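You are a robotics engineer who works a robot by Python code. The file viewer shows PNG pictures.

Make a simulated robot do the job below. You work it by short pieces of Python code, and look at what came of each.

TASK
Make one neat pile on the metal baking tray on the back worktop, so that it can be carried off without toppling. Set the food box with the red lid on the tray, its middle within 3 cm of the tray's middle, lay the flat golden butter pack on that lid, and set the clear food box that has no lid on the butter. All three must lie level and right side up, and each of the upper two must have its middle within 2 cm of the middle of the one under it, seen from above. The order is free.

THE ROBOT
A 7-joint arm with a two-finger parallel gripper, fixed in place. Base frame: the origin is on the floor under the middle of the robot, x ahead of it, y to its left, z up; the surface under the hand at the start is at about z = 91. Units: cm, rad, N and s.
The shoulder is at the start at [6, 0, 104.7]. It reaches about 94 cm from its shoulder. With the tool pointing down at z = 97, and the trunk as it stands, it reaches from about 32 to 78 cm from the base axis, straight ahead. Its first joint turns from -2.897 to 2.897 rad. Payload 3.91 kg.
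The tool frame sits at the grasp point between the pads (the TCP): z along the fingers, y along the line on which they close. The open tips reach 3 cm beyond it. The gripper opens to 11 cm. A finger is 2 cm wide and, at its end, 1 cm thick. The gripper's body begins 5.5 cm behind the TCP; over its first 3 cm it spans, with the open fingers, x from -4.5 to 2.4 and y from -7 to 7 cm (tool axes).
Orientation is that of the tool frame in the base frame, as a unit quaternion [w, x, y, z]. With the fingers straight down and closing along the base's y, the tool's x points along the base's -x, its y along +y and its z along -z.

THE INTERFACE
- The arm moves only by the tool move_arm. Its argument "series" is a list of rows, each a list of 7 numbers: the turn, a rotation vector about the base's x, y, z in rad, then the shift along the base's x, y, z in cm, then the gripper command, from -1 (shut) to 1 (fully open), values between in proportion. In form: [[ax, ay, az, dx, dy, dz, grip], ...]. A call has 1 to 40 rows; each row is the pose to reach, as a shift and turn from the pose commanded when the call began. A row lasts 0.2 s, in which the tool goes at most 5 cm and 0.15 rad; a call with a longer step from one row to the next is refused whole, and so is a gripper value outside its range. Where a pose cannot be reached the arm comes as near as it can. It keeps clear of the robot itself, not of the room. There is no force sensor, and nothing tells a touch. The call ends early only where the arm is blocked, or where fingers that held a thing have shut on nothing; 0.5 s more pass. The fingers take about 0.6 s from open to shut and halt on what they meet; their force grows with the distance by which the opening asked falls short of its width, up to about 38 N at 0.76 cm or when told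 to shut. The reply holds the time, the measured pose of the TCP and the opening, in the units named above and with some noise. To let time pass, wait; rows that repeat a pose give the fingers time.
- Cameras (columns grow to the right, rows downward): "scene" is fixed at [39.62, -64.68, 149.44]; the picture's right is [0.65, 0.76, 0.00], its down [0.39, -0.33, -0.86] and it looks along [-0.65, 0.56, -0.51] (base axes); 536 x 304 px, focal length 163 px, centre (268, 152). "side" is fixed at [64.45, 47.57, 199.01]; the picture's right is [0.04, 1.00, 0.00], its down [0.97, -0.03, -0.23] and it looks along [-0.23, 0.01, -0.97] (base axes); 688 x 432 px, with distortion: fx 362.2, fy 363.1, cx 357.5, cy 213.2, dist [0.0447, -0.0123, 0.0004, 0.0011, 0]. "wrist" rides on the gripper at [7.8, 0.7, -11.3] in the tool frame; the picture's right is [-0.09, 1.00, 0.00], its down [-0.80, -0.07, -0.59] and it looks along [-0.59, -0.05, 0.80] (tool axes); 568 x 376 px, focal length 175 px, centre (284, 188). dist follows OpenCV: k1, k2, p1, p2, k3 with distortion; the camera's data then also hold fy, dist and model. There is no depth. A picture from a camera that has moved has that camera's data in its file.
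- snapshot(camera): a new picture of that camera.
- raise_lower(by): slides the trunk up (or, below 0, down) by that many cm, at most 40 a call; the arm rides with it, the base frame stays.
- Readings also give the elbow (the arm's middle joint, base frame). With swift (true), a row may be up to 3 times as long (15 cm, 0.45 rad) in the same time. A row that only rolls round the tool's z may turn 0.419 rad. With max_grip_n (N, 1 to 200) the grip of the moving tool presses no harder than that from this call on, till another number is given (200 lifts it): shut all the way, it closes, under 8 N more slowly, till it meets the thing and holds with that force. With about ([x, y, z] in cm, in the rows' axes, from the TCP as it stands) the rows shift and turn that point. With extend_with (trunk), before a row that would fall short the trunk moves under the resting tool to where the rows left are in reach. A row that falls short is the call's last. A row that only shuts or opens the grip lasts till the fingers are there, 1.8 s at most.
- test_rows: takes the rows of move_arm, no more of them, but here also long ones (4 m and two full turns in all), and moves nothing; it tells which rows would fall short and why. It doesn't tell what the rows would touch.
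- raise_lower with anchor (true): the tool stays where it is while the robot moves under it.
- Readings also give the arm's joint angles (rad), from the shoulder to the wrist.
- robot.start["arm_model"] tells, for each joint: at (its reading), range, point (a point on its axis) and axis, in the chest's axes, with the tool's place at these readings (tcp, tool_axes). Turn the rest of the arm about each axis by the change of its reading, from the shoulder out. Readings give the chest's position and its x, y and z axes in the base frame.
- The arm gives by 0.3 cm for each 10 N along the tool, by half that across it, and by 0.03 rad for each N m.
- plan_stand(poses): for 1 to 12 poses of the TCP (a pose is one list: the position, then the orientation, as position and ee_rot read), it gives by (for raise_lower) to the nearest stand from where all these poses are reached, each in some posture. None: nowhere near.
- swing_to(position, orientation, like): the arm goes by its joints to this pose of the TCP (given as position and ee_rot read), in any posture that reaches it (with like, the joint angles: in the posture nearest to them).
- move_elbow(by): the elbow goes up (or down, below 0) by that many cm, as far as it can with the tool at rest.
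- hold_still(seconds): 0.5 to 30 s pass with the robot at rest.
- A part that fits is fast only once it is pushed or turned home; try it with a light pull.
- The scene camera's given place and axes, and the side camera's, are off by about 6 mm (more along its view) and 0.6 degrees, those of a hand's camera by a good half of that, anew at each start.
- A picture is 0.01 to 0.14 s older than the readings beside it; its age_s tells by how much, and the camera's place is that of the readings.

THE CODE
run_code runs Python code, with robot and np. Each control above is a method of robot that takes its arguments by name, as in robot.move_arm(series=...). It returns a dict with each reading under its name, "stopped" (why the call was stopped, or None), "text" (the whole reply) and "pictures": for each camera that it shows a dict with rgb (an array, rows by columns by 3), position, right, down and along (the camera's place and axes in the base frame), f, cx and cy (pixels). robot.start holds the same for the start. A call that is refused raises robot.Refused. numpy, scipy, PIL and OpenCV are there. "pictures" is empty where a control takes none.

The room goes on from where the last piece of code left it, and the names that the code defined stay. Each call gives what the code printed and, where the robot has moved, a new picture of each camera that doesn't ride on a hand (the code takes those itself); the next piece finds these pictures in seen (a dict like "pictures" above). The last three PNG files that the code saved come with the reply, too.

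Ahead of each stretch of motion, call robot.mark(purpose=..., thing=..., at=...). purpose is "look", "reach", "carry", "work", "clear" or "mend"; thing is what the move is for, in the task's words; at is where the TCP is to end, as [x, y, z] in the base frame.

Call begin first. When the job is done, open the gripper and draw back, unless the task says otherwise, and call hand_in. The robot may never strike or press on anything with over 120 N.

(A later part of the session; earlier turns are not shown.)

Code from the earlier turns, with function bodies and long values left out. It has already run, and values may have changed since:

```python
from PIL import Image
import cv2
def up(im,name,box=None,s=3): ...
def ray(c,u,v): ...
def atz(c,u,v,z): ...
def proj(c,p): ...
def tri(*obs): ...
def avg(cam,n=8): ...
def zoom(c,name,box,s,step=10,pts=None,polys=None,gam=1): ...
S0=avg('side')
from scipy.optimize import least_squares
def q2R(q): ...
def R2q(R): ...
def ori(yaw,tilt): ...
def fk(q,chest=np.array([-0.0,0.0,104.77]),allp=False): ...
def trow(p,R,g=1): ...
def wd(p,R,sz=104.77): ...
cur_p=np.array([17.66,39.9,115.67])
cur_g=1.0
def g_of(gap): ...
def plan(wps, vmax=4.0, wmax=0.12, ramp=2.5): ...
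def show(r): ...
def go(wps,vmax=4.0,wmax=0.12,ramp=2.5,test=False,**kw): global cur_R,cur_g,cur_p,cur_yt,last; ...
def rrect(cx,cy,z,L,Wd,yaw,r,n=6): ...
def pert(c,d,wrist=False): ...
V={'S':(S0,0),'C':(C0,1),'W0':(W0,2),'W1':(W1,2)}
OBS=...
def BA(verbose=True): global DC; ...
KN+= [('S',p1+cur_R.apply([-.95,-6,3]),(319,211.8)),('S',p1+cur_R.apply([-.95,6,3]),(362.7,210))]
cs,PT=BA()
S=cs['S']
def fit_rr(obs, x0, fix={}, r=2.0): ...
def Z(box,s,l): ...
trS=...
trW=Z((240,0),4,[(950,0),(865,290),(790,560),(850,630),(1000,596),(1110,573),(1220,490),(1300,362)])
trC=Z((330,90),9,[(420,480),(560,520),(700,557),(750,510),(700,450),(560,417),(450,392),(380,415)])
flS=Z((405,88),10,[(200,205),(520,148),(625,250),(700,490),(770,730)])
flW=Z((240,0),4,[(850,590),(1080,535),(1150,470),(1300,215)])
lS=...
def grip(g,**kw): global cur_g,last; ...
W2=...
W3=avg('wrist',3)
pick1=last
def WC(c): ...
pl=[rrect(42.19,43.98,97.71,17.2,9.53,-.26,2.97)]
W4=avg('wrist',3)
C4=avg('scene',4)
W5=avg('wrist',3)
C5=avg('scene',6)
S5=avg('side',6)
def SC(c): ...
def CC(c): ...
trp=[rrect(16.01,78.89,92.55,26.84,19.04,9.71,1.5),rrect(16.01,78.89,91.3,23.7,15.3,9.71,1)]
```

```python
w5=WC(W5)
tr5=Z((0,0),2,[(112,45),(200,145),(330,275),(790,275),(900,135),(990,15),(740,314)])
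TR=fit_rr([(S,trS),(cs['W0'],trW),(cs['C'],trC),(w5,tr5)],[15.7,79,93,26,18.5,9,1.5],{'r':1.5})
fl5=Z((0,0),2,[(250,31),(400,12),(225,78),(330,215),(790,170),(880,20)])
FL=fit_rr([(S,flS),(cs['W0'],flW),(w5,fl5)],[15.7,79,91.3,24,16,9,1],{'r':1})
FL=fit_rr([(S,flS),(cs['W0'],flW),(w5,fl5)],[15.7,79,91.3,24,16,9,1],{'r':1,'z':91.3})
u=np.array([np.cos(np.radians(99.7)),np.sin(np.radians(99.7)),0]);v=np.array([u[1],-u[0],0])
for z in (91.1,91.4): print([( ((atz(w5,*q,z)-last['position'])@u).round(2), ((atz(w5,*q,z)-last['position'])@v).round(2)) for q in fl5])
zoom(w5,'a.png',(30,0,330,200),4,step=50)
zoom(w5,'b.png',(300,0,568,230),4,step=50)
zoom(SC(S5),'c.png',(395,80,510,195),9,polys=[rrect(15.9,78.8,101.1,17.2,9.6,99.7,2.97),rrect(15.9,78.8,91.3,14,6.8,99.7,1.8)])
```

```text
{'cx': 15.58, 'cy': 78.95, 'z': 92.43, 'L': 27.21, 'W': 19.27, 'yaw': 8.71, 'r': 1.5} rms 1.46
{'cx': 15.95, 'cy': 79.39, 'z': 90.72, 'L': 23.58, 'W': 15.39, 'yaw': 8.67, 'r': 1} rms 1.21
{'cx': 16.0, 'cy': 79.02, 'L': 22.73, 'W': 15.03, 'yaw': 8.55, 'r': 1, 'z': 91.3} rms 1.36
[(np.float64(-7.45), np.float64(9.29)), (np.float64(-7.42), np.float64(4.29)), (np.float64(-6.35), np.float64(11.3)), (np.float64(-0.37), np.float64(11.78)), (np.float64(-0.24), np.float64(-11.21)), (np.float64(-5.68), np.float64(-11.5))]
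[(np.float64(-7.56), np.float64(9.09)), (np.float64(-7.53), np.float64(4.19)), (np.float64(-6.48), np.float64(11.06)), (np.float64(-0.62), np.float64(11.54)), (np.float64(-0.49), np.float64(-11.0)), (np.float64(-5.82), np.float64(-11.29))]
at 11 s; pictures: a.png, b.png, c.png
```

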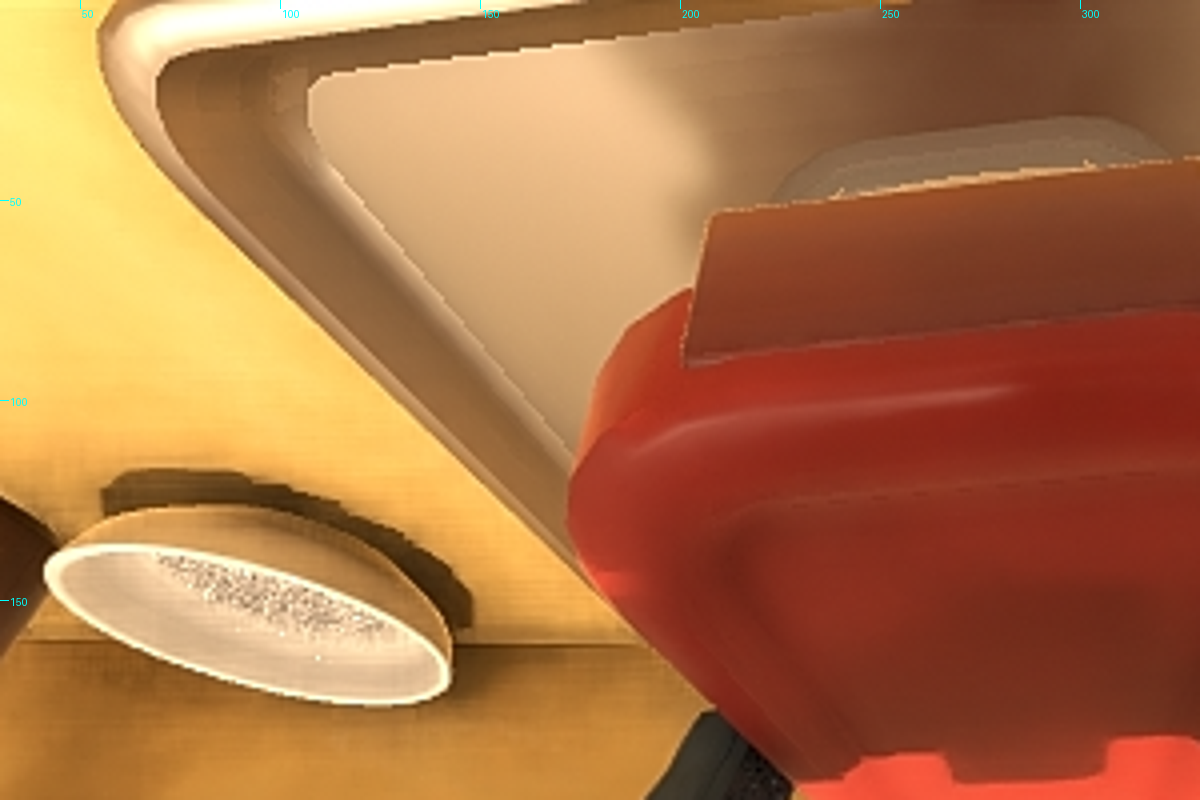

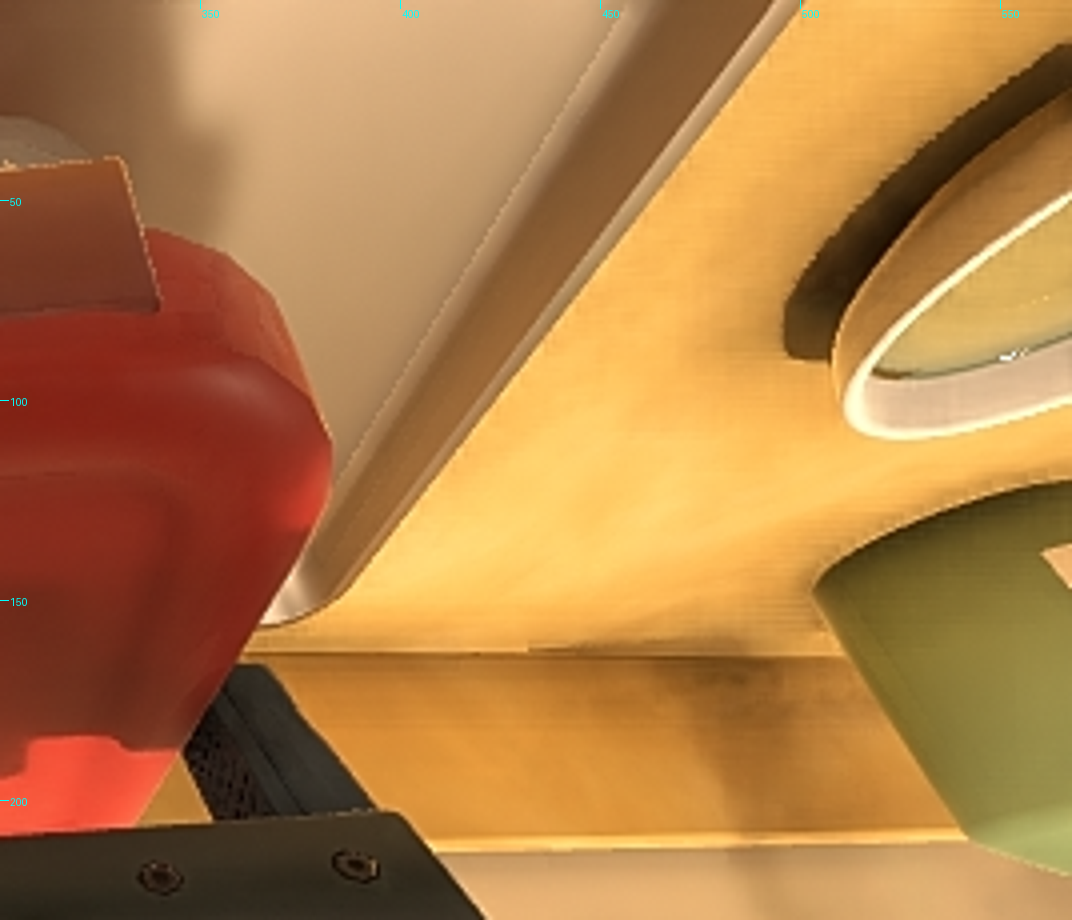

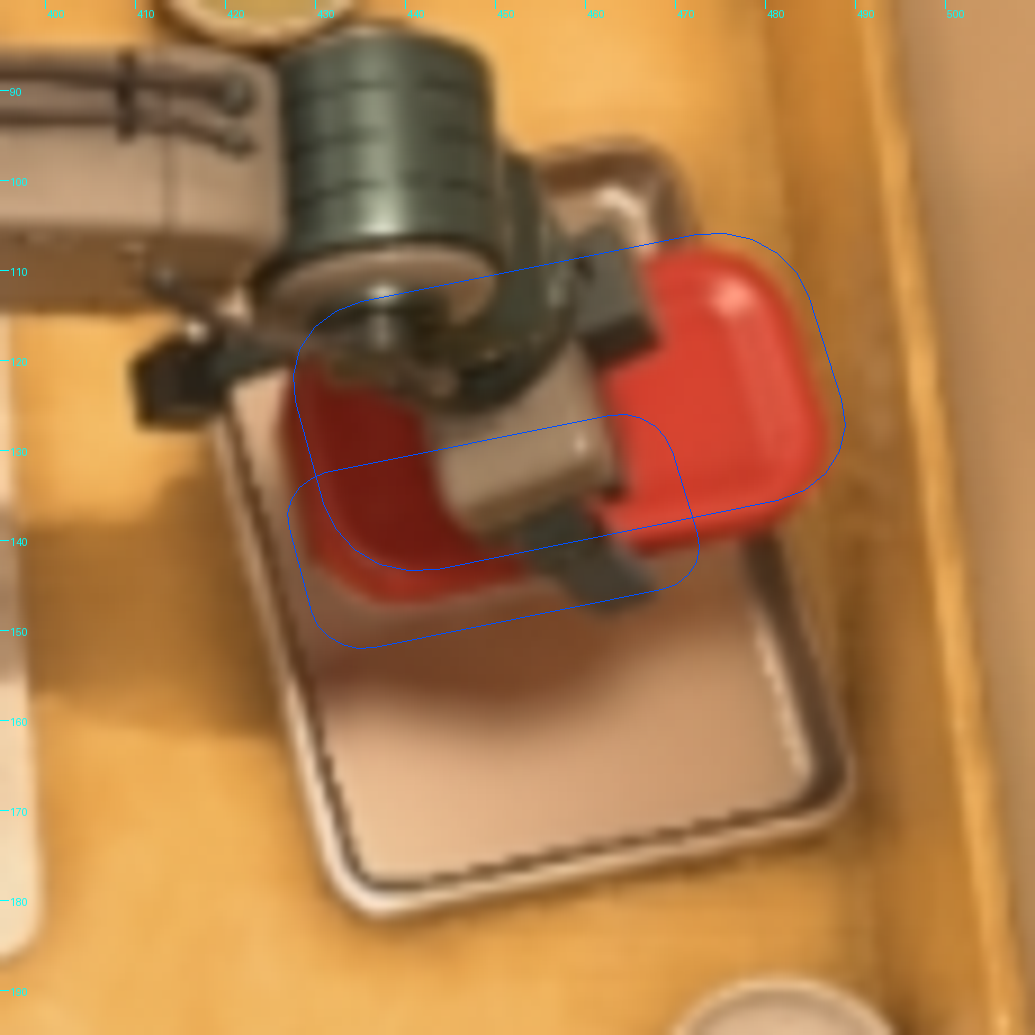

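```python
def fing(r):
    p=np.array(r['position']);R=q2R(r['ee_rot']);g=r['finger_gap']/2
    return [p+R.apply([[-1,s*y,3],[1,s*y,3],[1,s*y,-5.5],[-1,s*y,-5.5]]) for s in (-1,1) for y in (g+1,)]
zoom(SC(S5),'a.png',(400,95,495,165),12,polys=fing(last),pts=[W5['position']])
zoom(CC(C5),'b.png',(365,105,425,160),16,polys=fing(last)+[rrect(15.9,78.8,101.1,17.2,9.6,99.7,2.97),rrect(15.9,78.8,94.5,14,6.8,99.7,1.8)],pts=[W5['position']])
print(fk(last['joint angles'],np.array(last['chest position']))[0],last['position'])
print(fk(pick1['joint angles'],np.array(pick1['chest position']))[0],pick1['position'])
b5=Z((30,0),4,[(43,572),(110,542),(250,560),(400,625),(452,680),(360,708),(200,678),(90,620)])
b0=Z((240,0),4,[(897,770),(945,715),(1040,677),(1076,705),(1030,765),(935,797)])
bS=Z((280,55),5,[(1010,668),(1084,740),(1060,690),(965,690),(945,740),(975,795)])
for o in ([(w5,b5),(cs['W0'],b0)],[(S,bS),(cs['W0'],b0)],[(S,bS),(w5,b5)]):
    def f(x):
        return np.array([np.linalg.norm(atz(c,*q,x[2])[:2]-x[:2])-x[3] for c,l in o for q in l])
    s=least_squares(f,[37.7,85.8,93.8,4.3]);print(s.x.round(2),s.fun.round(2))
```

```text
[ 15.90402147  78.82348467 100.39900623] [15.89, 78.86, 100.41]
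[42.20913647 43.86389166 97.10145581] [42.28, 43.79, 97.03]
[38.09 86.63 93.56  4.43] [-0.22  0.02  0.26 -0.01  0.15  0.41  0.36 -0.41  0.3  -0.15 -0.1  -0.42 -0.24  0.05]
[37.91 85.91 93.93  4.24] [ 0.18 -0.17 -0.02 -0.17 -0.13  0.04  0.19 -0.13  0.18 -0.02  0.03  0.03]
[37.69 86.16 93.84  4.3 ] [-0.08 -0.43 -0.37 -0.22  0.04  0.27 -0.24  0.03  0.3   0.07  0.24  0.45  0.35 -0.43]
at 11 s; pictures: a.png, b.png
```

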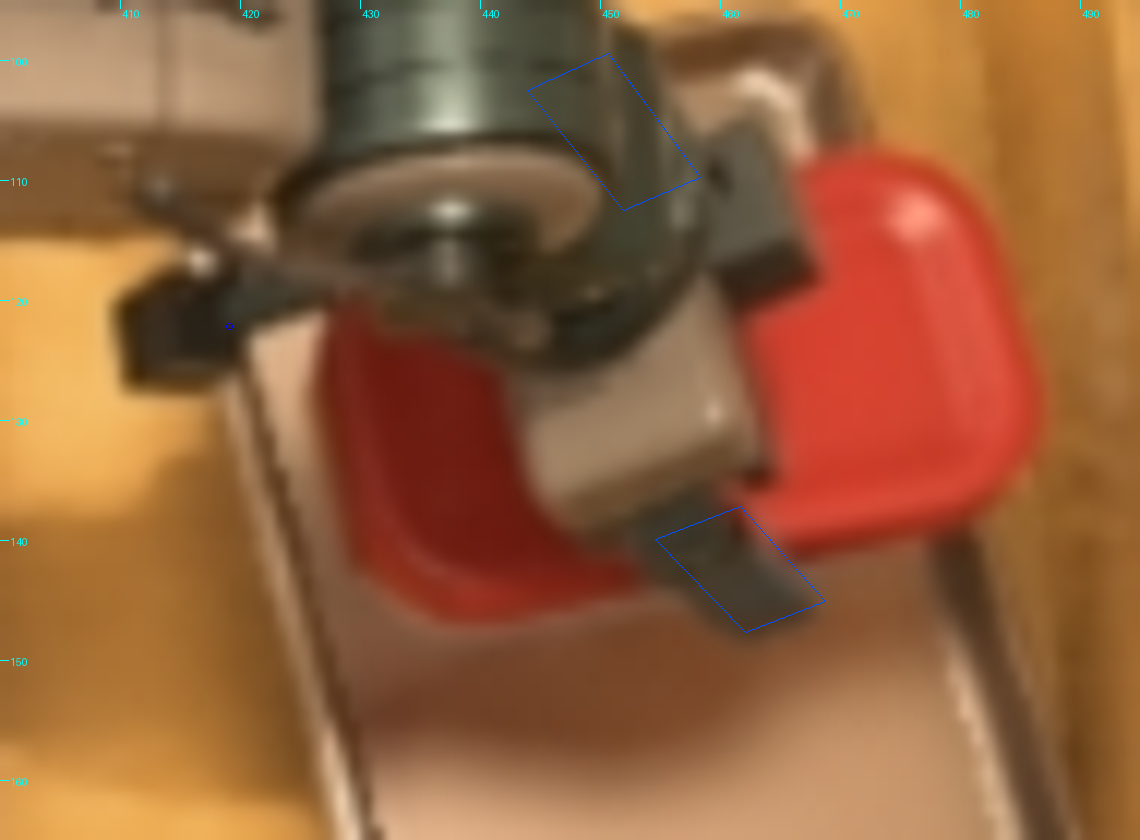

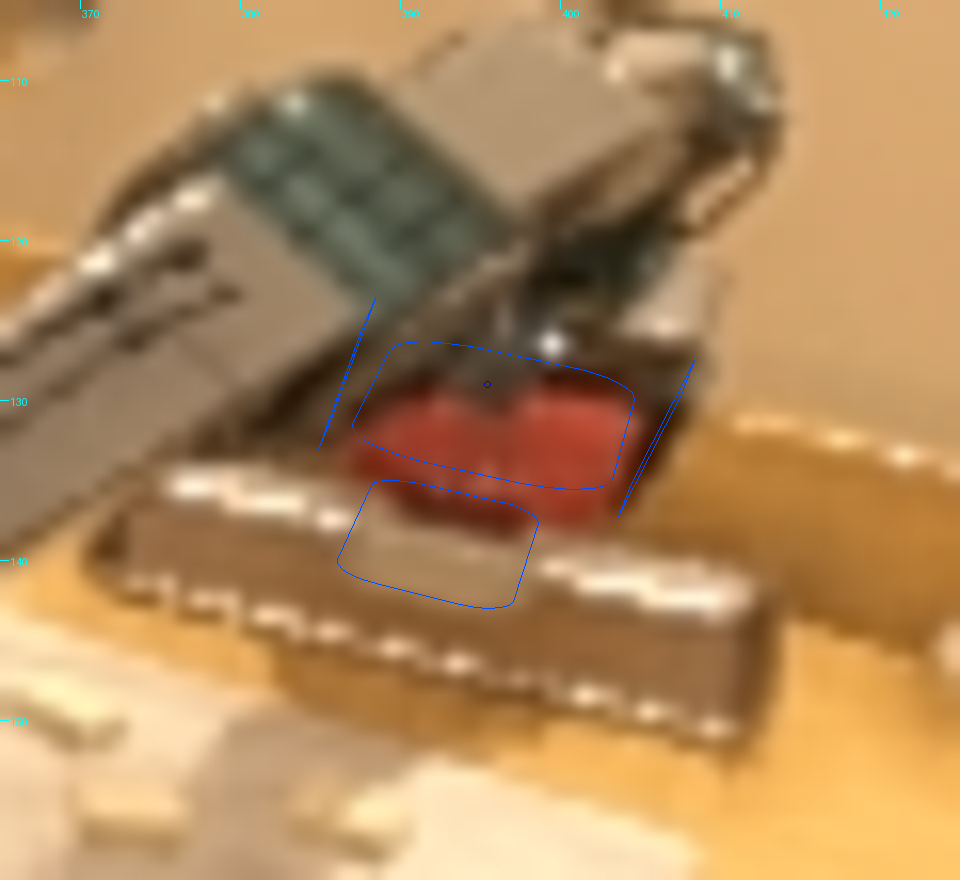

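```python
p5=np.array(last['position'])
for c in (W5,w5):
    e=Z((30,0),4,[(900,136),(1050,118)]); f_=Z((30,0),4,[(400,65),(600,41),(850,9)]); rim=Z((30,0),4,[(300,39),(550,6)])
    print('box edge',[((atz(c,*q,94.5)-p5)@u).round(2) for q in e],'floor edge',[((atz(c,*q,91.3)-p5)@u).round(2) for q in f_],'rim in',[((atz(c,*q,93)-p5)@u).round(2) for q in rim],'far rim',[((atz(c,*Z((300,0),4,[(262,627)])[0],z)-p5)@u).round(2) for z in (92.7,93,93.3)])
l5=Z((400,95),12,[(860,152),(950,175),(1005,270),(1045,410),(1015,490),(950,535),(830,557),(600,605),(470,627),(330,400)])
fit_rr([(S,l5)],[16,78.5,101,17.2,9.6,99.7,3],{'z':100.7,'r':3})
for z in (92.4,92.9): fit_rr([(S,trS)],[15.7,79,93,26,18.5,9,1.5],{'r':1.5,'z':z})
fit_rr([(S,lS)],[42.2,43.9,97.3,17.2,9.7,0,2.5],{'z':97.3,'r':3})
print([((atz(S,*q,91.3)-[16,78.9,0])@u).round(2) for q in flS],[((atz(S,*q,91.3)-[16,78.9,0])@u).round(2) for q in Z((405,88),10,[(155,330),(205,520),(275,790)])])
```

```text
box edge [np.float64(-7.07), np.float64(-7.06)] floor edge [np.float64(-7.33), np.float64(-7.3), np.float64(-7.27)] rim in [np.float64(-8.3), np.float64(-8.28)] far rim [np.float64(9.68), np.float64(9.19), np.float64(8.7)]
box edge [np.float64(-7.22), np.float64(-7.21)] floor edge [np.float64(-7.46), np.float64(-7.42), np.float64(-7.41)] rim in [np.float64(-8.45), np.float64(-8.43)] far rim [np.float64(9.9), np.float64(9.4), np.float64(8.9)]
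{'cx': 16.51, 'cy': 78.45, 'L': 16.9, 'W': 10.25, 'yaw': 100.33, 'z': 100.7, 'r': 3} rms 0.26
{'cx': 15.86, 'cy': 79.09, 'L': 26.79, 'W': 18.57, 'yaw': 9.68, 'r': 1.5, 'z': 92.4} rms 0.22
{'cx': 16.08, 'cy': 78.94, 'L': 26.66, 'W': 18.48, 'yaw': 9.68, 'r': 1.5, 'z': 92.9} rms 0.22
{'cx': 42.16, 'cy': 43.93, 'L': 17.07, 'W': 9.56, 'yaw': -0.45, 'z': 97.3, 'r': 3} rms 0.18
[np.float64(-5.15), np.float64(5.49), np.float64(7.84), np.float64(7.91), np.float64(7.81)] [np.float64(-7.65), np.float64(-7.68), np.float64(-7.78)]
at 11 s; pictures: none, as the robot has not moved
```

```python
robot.mark(purpose='carry',thing='food box with the red lid',at=[15.85,79.35,97.35])
go([[15.85,79.35,99.2,99.7,30,-1],[15.85,79.35,97.35,99.7,30,-1]],vmax=1.2,ramp=2)
W6=avg('wrist',3);S6=avg('side',6);place1=last
zoom(WC(W6),'a.png',(0,0,568,260),2,step=50)
zoom(SC(S6),'b.png',(395,80,510,195),9)
def shift(a,b,box):
    A=cv2.cvtColor(a['rgb'],cv2.COLOR_RGB2GRAY).astype(np.float32)[box[1]:box[3],box[0]:box[2]];B=cv2.cvtColor(b['rgb'],cv2.COLOR_RGB2GRAY).astype(np.float32)[box[1]:box[3],box[0]:box[2]]
    return cv2.phaseCorrelate(A,B,cv2.createHanningWindow(A.shape[::-1],cv2.CV_32F))
print(shift(W5,W6,(160,20,400,150)))
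I=Image.new('RGB',(1200,1000));I.paste(zoom(W5,None,(160,0,400,100),5),(0,0));I.paste(zoom(W6,None,(160,0,400,100),5),(0,500));I.save('c.png')
```

```text
stopped None | t 11.9 pos [15.9, 79.45, 97.47] cmd [15.85 79.35 97.35] roterr [ 0.004  0.003 -0.006] gap 9.73 
 q [-1.211, 1.127, 0.588, 0.728, -0.438, 0.873, -0.18] elbow [16.87, 34.02, 118.27] chest [-0.09, 0.02, 104.78]
((0.04978097321357211, 0.46214037614515746), 0.7680749377497921)
at 12 s; pictures: scene, side, a.png, b.png, c.png
```

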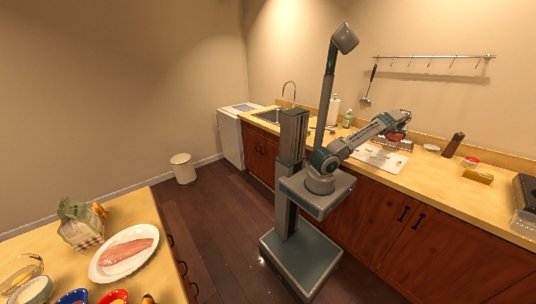

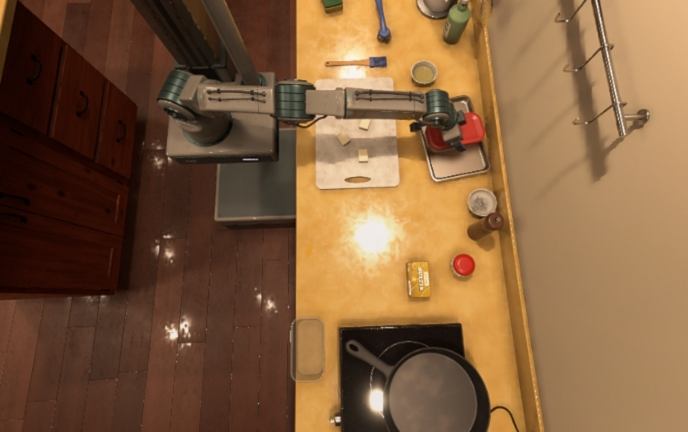

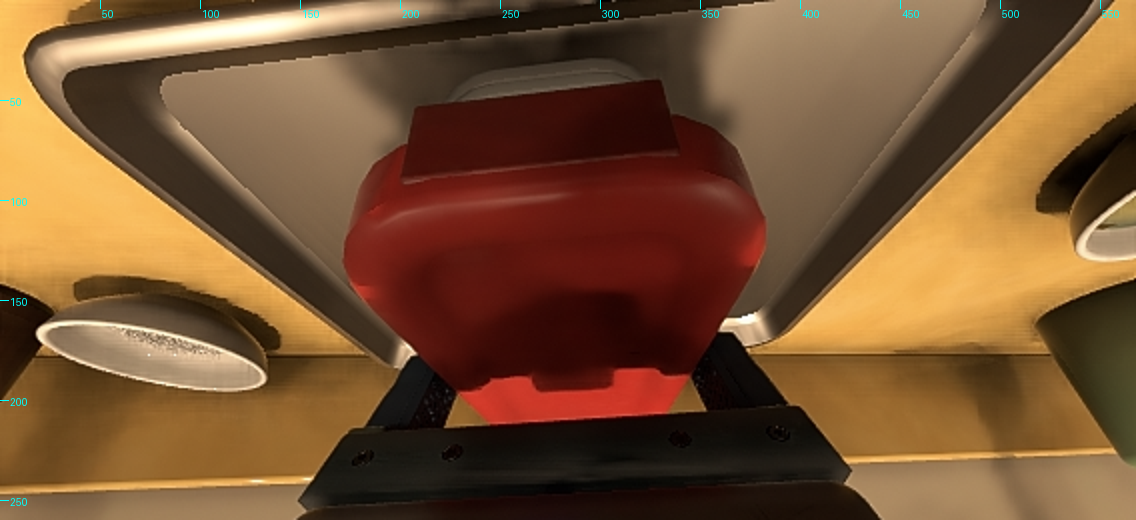

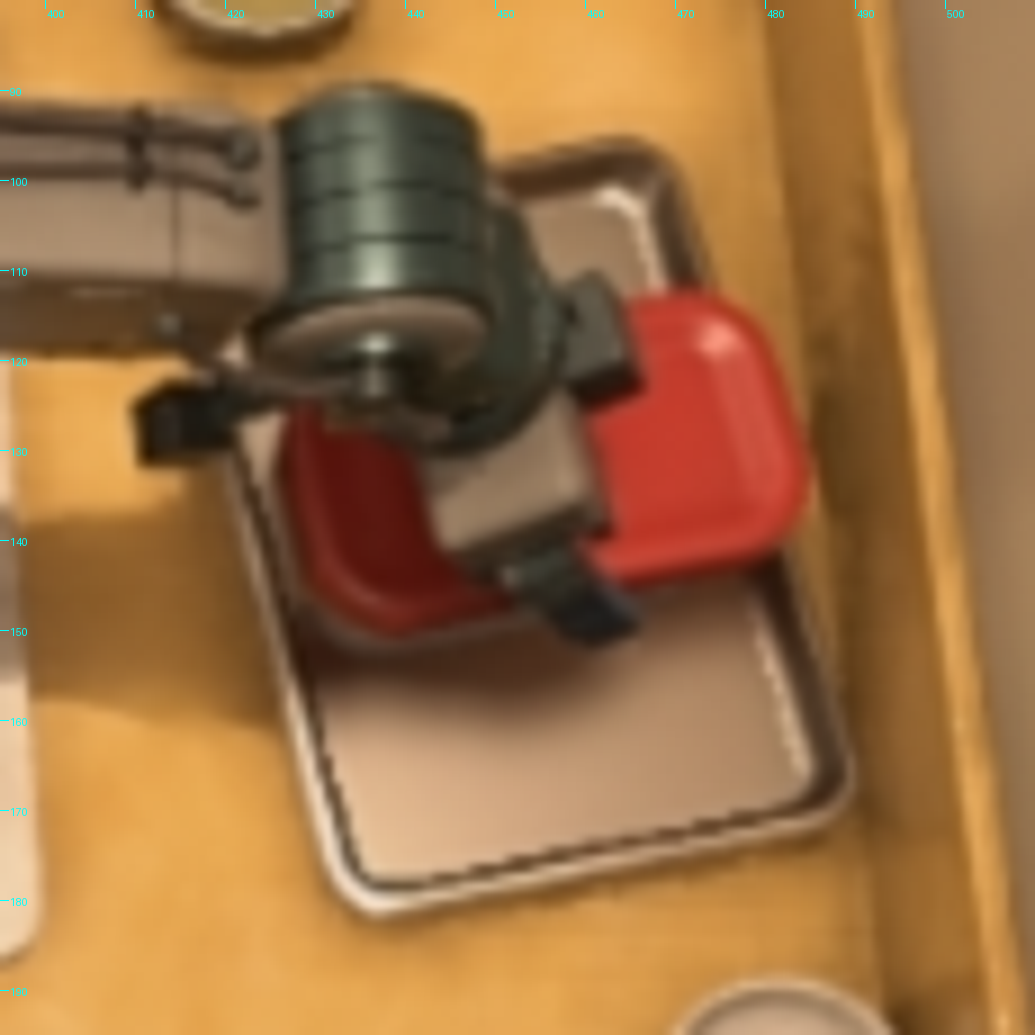

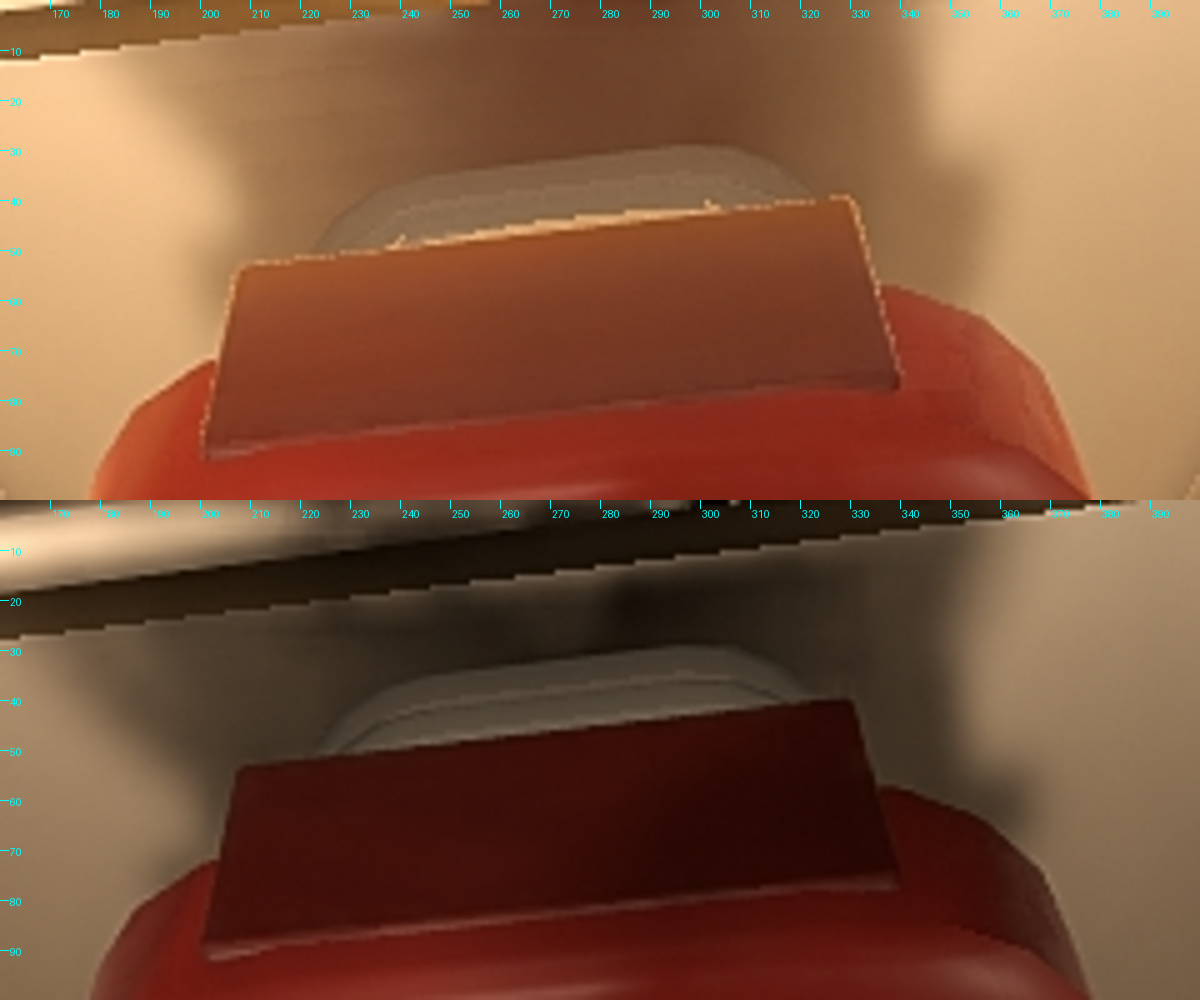

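```python
zoom(W2,'a.png',(385,160,470,220),12)
zoom(W4,'b.png',(365,135,450,195),12)
zoom(S0,'c.png',(398,255,440,305),20)
```

```text
at 12 s; pictures: a.png, b.png, c.png
```

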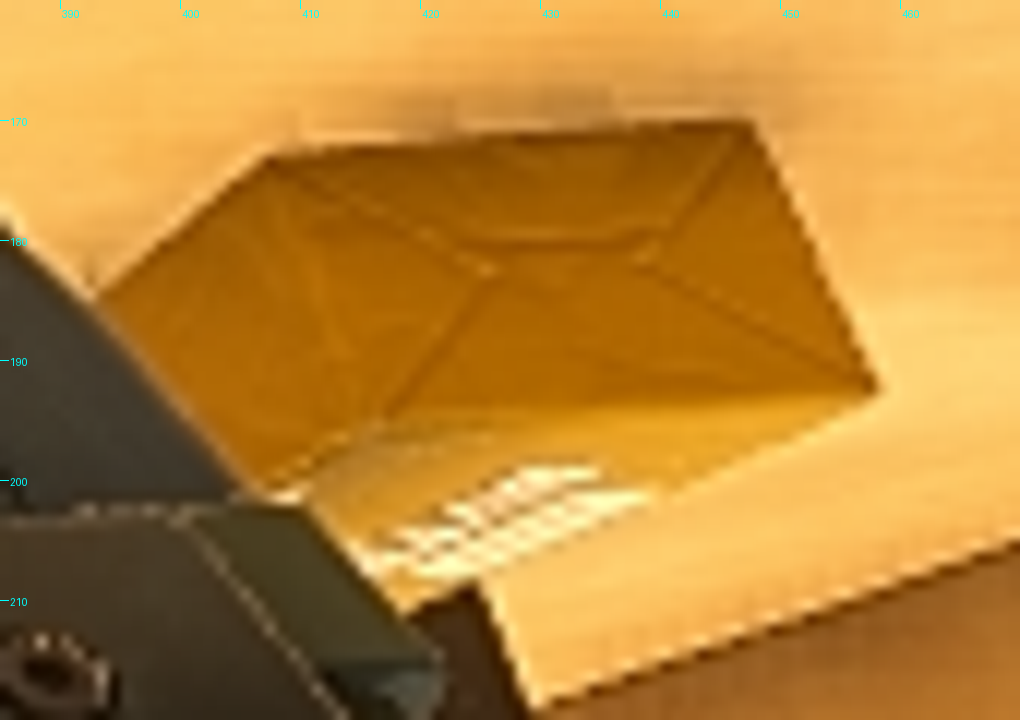

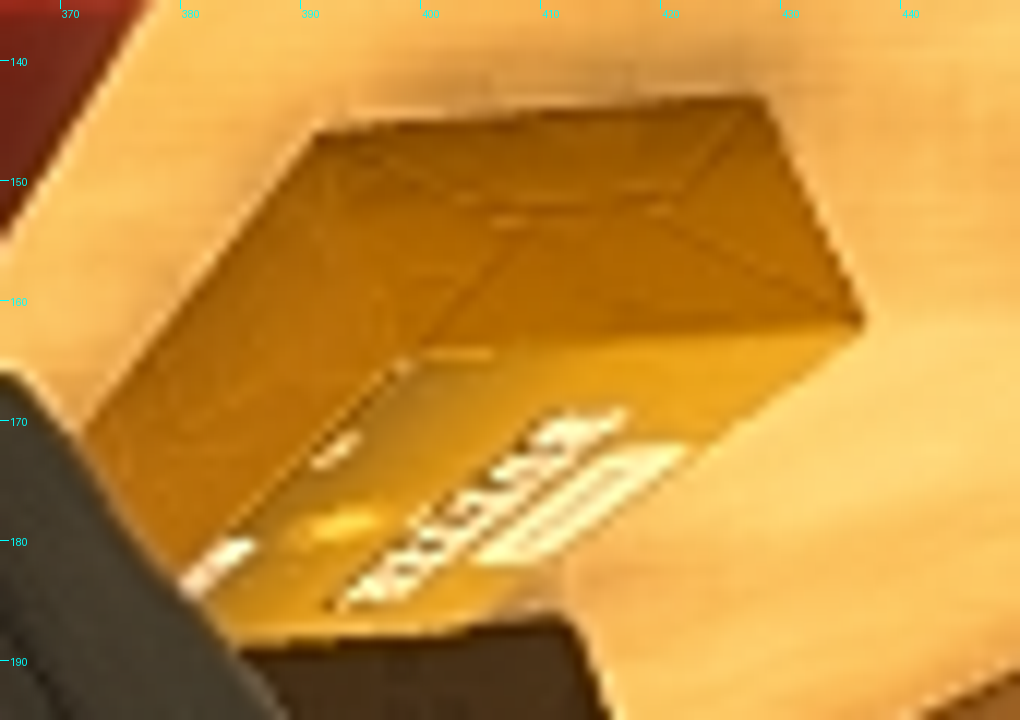

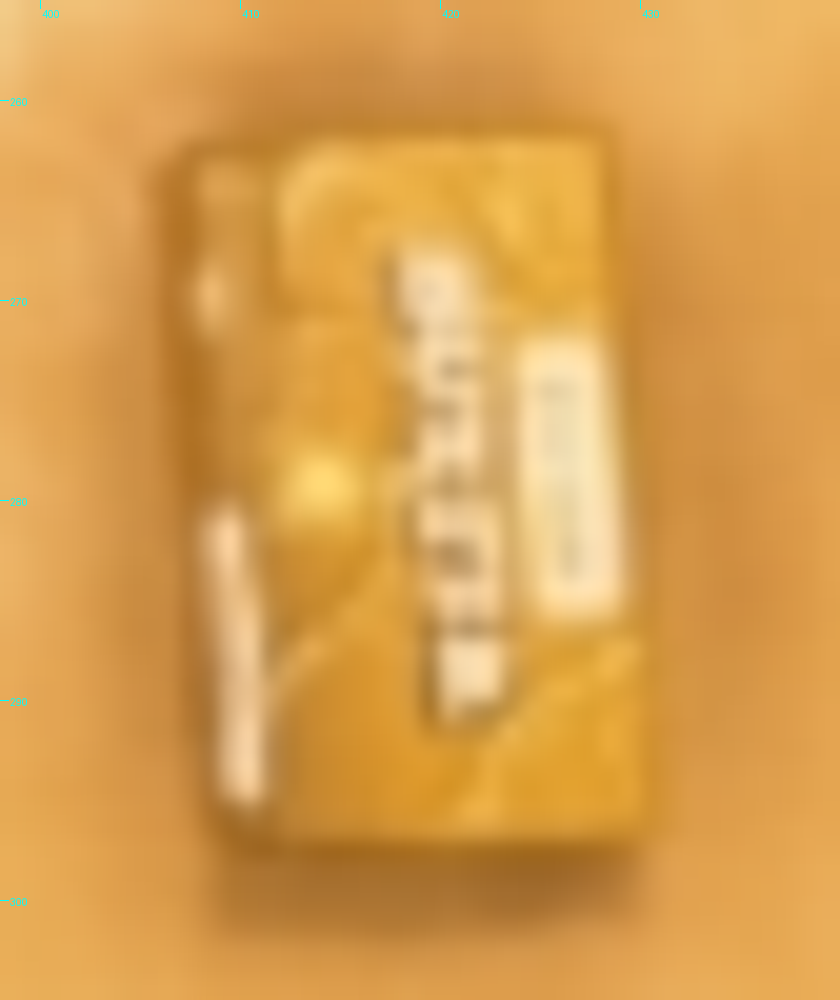

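```python
V['W2']=(W2,2);V['W4']=(W4,2)
z2=lambda p:tuple(Z((385,160),12,[p])[0]);z4=lambda p:tuple(Z((365,135),12,[p])[0]);zs=lambda p:tuple(Z((398,255),20,[p])[0])
OBS['butNL_b'].update({'W2':z2((265,158)),'W4':z4((315,134)),'S':zs((155,170))})
OBS['butNR_b']={'W1':(415.6,150.8),'W2':z2((752,121)),'W4':z4((764,96))}
OBS['butNR_t'].update({'W2':z2((882,391)),'W4':z4((868,322)),'S':zs((615,126))})
OBS['butFR_t']={'W4':z4((440,640)),'S':zs((660,840)),'C':(494,175.5)}
OBS['butspot']={'W4':z4((340,525)),'S':zs((322,485))}
OBS['tabBL']['W2']=tuple(Z((84,0),3,[(384,160)])[0]);OBS['tabBR']['W2']=tuple(Z((84,0),3,[(752,118)])[0])
OBS['tabTL']['W2']=tuple(Z((84,0),3,[(363,275)])[0]);OBS['tabTR']['W2']=tuple(Z((84,0),3,[(780,232)])[0])
R5=ori(99.7,30)
KN+=[('S',p5+R5.apply([0,-5.8,3]),(463.7,147.2))]
cs,PT=BA();S=cs['S']
print([atz(S,*zs(p),94.8).round(2) for p in [(190,140),(615,126),(660,840),(222,850)]])
```

```text
[[-0.105  0.222 -0.078 -0.001  0.002  0.002]
 [-0.075  0.019  0.749  0.001 -0.002  0.004]
 [ 0.003 -0.012 -0.318 -0.005  0.005 -0.   ]] 19.471666096811067
p1 [21.09 51.01 93.43] {'S': [-0.2, -0.0], 'W0': [0.1, -0.1], 'C': [0.3, 0.1]}
p2 [15.11 45.04 93.56] {'S': [-0.2, 0.1], 'W0': [0.1, 0.0], 'C': [-0.2, -0.0]}
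p3 [10.14 52.11 93.44] {'S': [0.2, -0.1], 'W0': [-0.1, -0.1], 'C': [0.6, 0.0]}
hole [28.46 48.97 92.14] {'S': [-0.1, -0.0], 'W0': [0.1, 0.1], 'C': [-0.2, 0.1]}
knob [ 46.1  84.  108.3] {'S': [-0.5, 0.4], 'W0': [0.3, -0.2], 'C': [0.1, -0.1]}
bowl [37.61 86.03 93.76] {'S': [0.1, -0.1], 'W0': [-0.0, 0.1], 'C': [-0.1, 0.2]}
tabBL [33.71 41.6  95.  ] {'W0': [-0.5, 0.0], 'W1': [0.4, -0.4], 'W2': [-0.1, 0.2]}
tabBR [33.37 46.44 95.65] {'W0': [-0.5, -0.3], 'W1': [-0.1, -0.1], 'W2': [0.1, 0.1]}
tabTL [33.75 41.58 97.18] {'W0': [0.3, 0.8], 'W1': [-0.1, 0.7], 'W2': [-0.0, -0.3]}
tabTR [33.44 46.42 97.64] {'W0': [0.1, 0.5], 'W1': [0.1, -0.4], 'W2': [-0.0, 0.1]}
jar [55.97 77.87 96.75] {'S': [0.6, -0.8], 'C': [0.0, 0.1], 'W1': [-0.3, 0.0]}
stain [49.86 33.75 91.04] {'S': [0.5, 0.3], 'C': [-0.5, 0.0], 'W1': [-0.2, 0.1]}
butNL_b [54.8  62.23 91.24] {'S': [-0.0, 0.1], 'C': [-0.3, 0.1], 'W1': [0.1, -0.0], 'W2': [-0.1, 0.2], 'W4': [0.1, -0.1]}
butNR_t [54.76 68.23 94.93] {'S': [-0.3, 0.2], 'W1': [0.3, 0.0], 'W2': [-0.1, -0.1], 'W4': [0.1, 0.0]}
butNR_b [54.88 68.33 91.21] {'W1': [0.1, -0.2], 'W2': [-0.0, 0.1], 'W4': [-0.0, 0.1]}
butFR_t [64.63 67.91 95.19] {'W4': [0.2, -0.2], 'S': [-0.5, 0.2], 'C': [0.3, -0.5]}
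butspot [59.59 63.75 95.13] {'W4': [-0.0, 0.0], 'S': [0.0, -0.0]}
[array([54.68, 62.29, 94.8 ]), array([54.7 , 68.37, 94.8 ]), array([64.58, 68.13, 94.8 ]), array([64.51, 62.02, 94.8 ])]
at 12 s; pictures: none, as the robot has not moved
```

```python
print(robot.test_rows(series=[trow([16.6,75.2,104.7],ori(99.7,30)),trow([32,67,106],ori(54,42)),trow([50.6,64.8,98.6],ori(3,55)),trow([56.3,65.1,94.65],ori(3,55))])['text'])
robot.mark(purpose='clear',thing='food box with the red lid',at=[16.5,75.6,103.9])
grip(1)
if last['finger_gap']>10.8:
    go([[16.5,75.6,103.9,99.7,30,1]],vmax=3,ramp=1.5)
    W7=avg('wrist',3)
    robot.mark(purpose='reach',thing='flat golden butter pack',at=[56.3,65.1,94.65])
    go([[20,71.5,105.5,89,32.5,1],[34,66,104.5,46,44,0.85],[50.6,64.8,98.6,3,55,0.7]],wmax=0.135)
    W8=avg('wrist',3);S8=avg('side',6);C8=avg('scene',6)
    def box3(cx,cy,z0,z1,L,W,yaw): return [rrect(cx,cy,z,L,W,yaw,0.05,2) for z in (z0,z1)]
    zoom(WC(W8),'a.png',(134,80,434,280),4,step=50,polys=box3(59.7,65.15,91.1,95,9.9,6.1,-1.5))
    zoom(SC(S8),'b.png',(395,80,510,195),9)
    zoom(WC(W7),'c.png',(84,0,484,260),3,step=50,polys=[rrect(15.9,79.4,98.15,17.2,9.53,99.5,2.97)])
```

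```text
every row is in reach
stopped None | t 12.6 pos [15.83, 79.46, 97.3] cmd [15.85 79.35 97.35] roterr [0.    0.005 0.004] gap 10.99 
 q [-1.211, 1.133, 0.592, 0.719, -0.436, 0.878, -0.194] elbow [16.53, 34.16, 118.08] chest [-0.09, 0.03, 104.77]
stopped None | t 14.0 pos [16.44, 75.6, 103.68] cmd [ 16.5  75.6 103.9] roterr [0.002 0.006 0.005] gap 10.99 
 q [-1.127, 0.942, 0.613, 0.93, -0.405, 0.871, -0.166] elbow [18.02, 30.4, 124.5] chest [-0.1, 0.03, 104.77]
stopped None | t 17.6 pos [50.68, 64.61, 98.64] cmd [50.6 64.8 98.6] roterr [-0.001  0.003 -0.003] gap 9.27 
 q [-1.347, 1.134, -0.506, 0.834, -0.539, 0.862, 1.452] elbow [15.75, 34.22, 117.8] chest [-0.1, 0.03, 104.77]
at 18 s; pictures: scene, side, a.png, b.png, c.png
```

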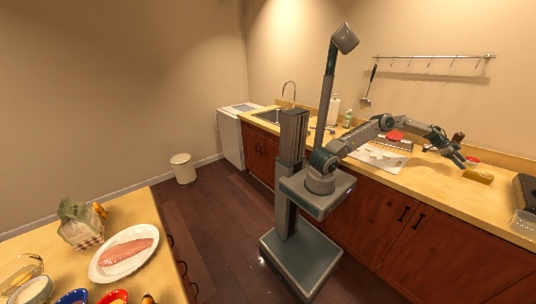

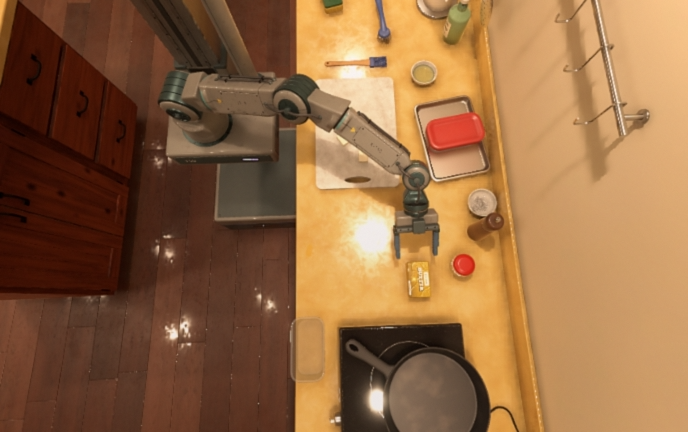

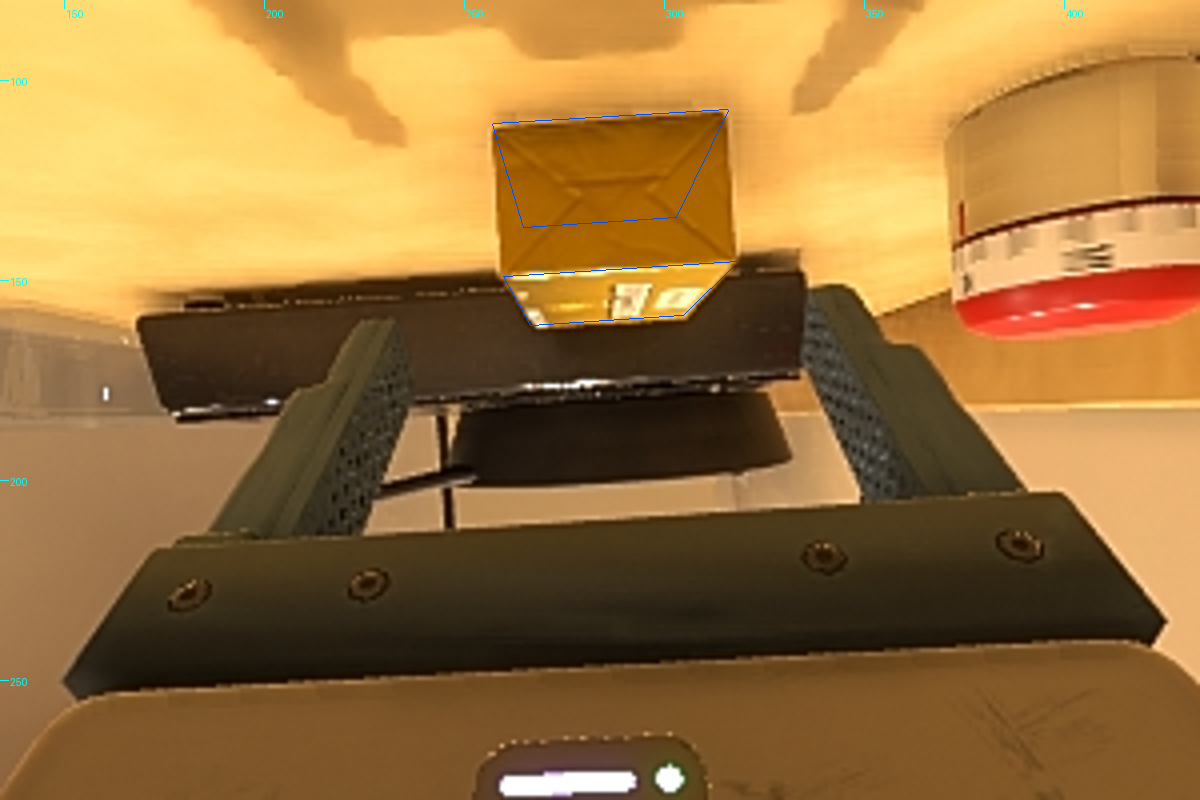

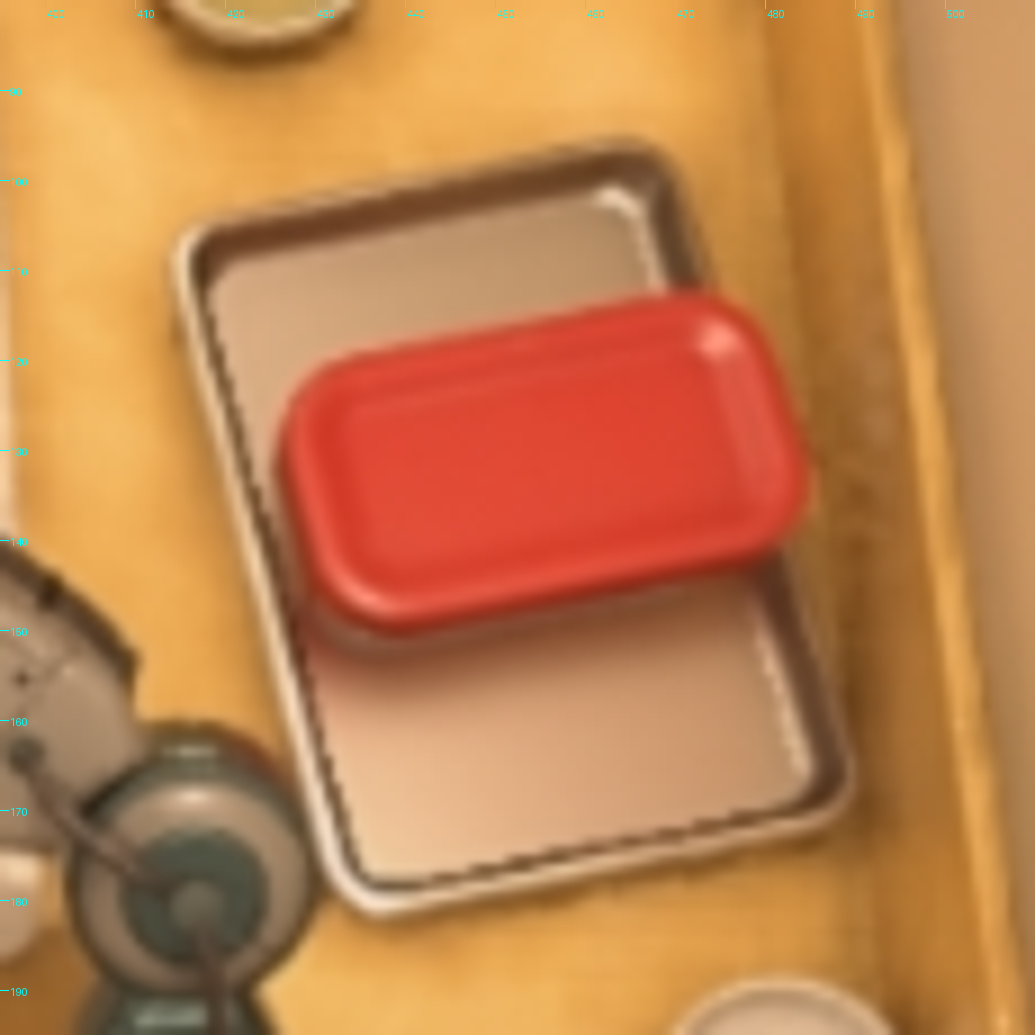

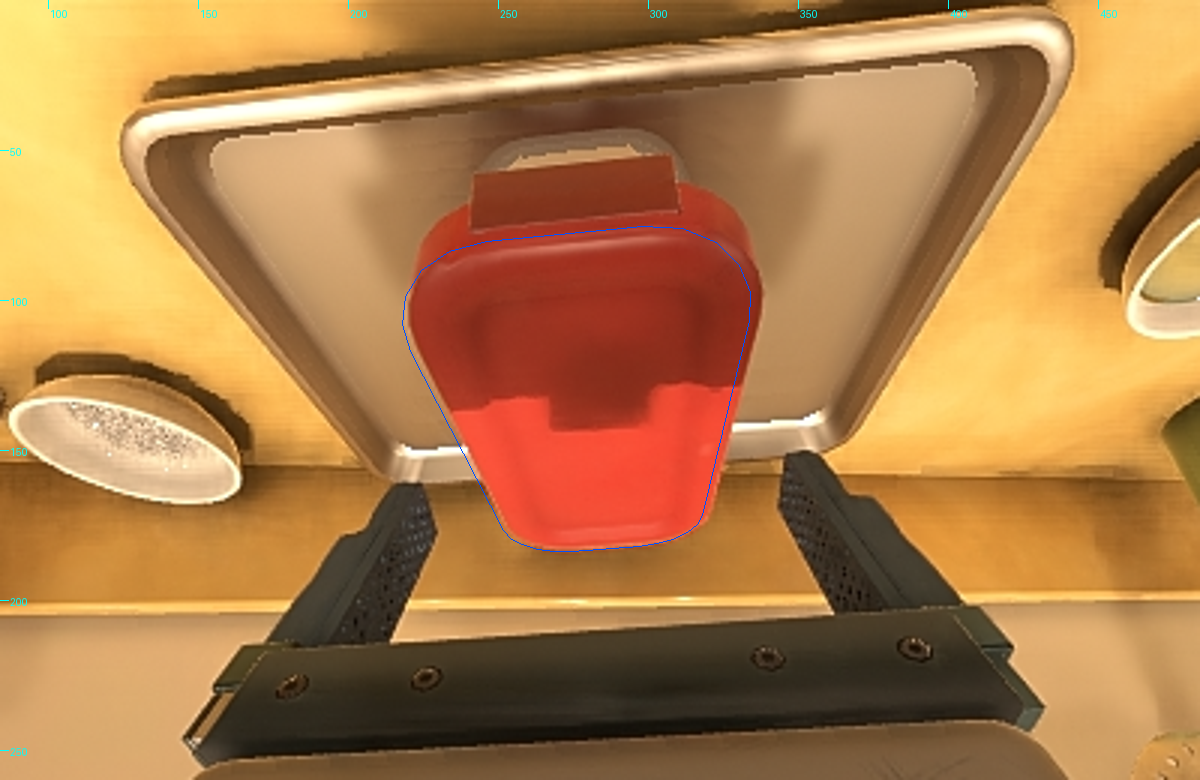

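```python
robot.mark(purpose='reach',thing='flat golden butter pack',at=[56.3,65.15,94.7])
r=go([[56.3,65.15,94.7,2.5,55,0.7]],vmax=2.0,ramp=2)
W9=avg('wrist',3)
if r and r['stopped'] is None and np.linalg.norm(np.array(r['position'])-cur_p)<0.5:
    grip(-1,max_grip_n=22)
pick2=last
W10=avg('wrist',3);S10=avg('side',6)
bb=box3(59.7,65.15,91.1,95,9.9,6.1,-1.5)
zoom(WC(W9),'a.png',(134,80,434,280),4,step=50,polys=bb)
zoom(WC(W10),'b.png',(134,80,434,280),4,step=50,polys=bb)
zoom(SC(S10),'c.png',(380,225,460,310),12,polys=bb[1:])
```

```text
stopped None | t 19.1 pos [56.05, 65.15, 94.55] cmd [56.3  65.15 94.7 ] roterr [-0.002  0.006 -0.002] gap 9.27 
 q [-1.197, 1.332, -0.459, 0.499, -0.501, 0.937, 1.363] elbow [21.18, 34.61, 110.58] chest [-0.07, 0.05, 104.77]
stopped None | t 21.2 pos [56.25, 65.06, 94.56] cmd [56.3  65.15 94.7 ] roterr [ 0.002 -0.001  0.   ] gap 6.19 
 q [-1.201, 1.326, -0.466, 0.515, -0.504, 0.925, 1.375] elbow [21.3, 34.53, 110.71] chest [-0.1, 0.03, 104.77]
at 21 s; pictures: scene, side, a.png, b.png, c.png
```

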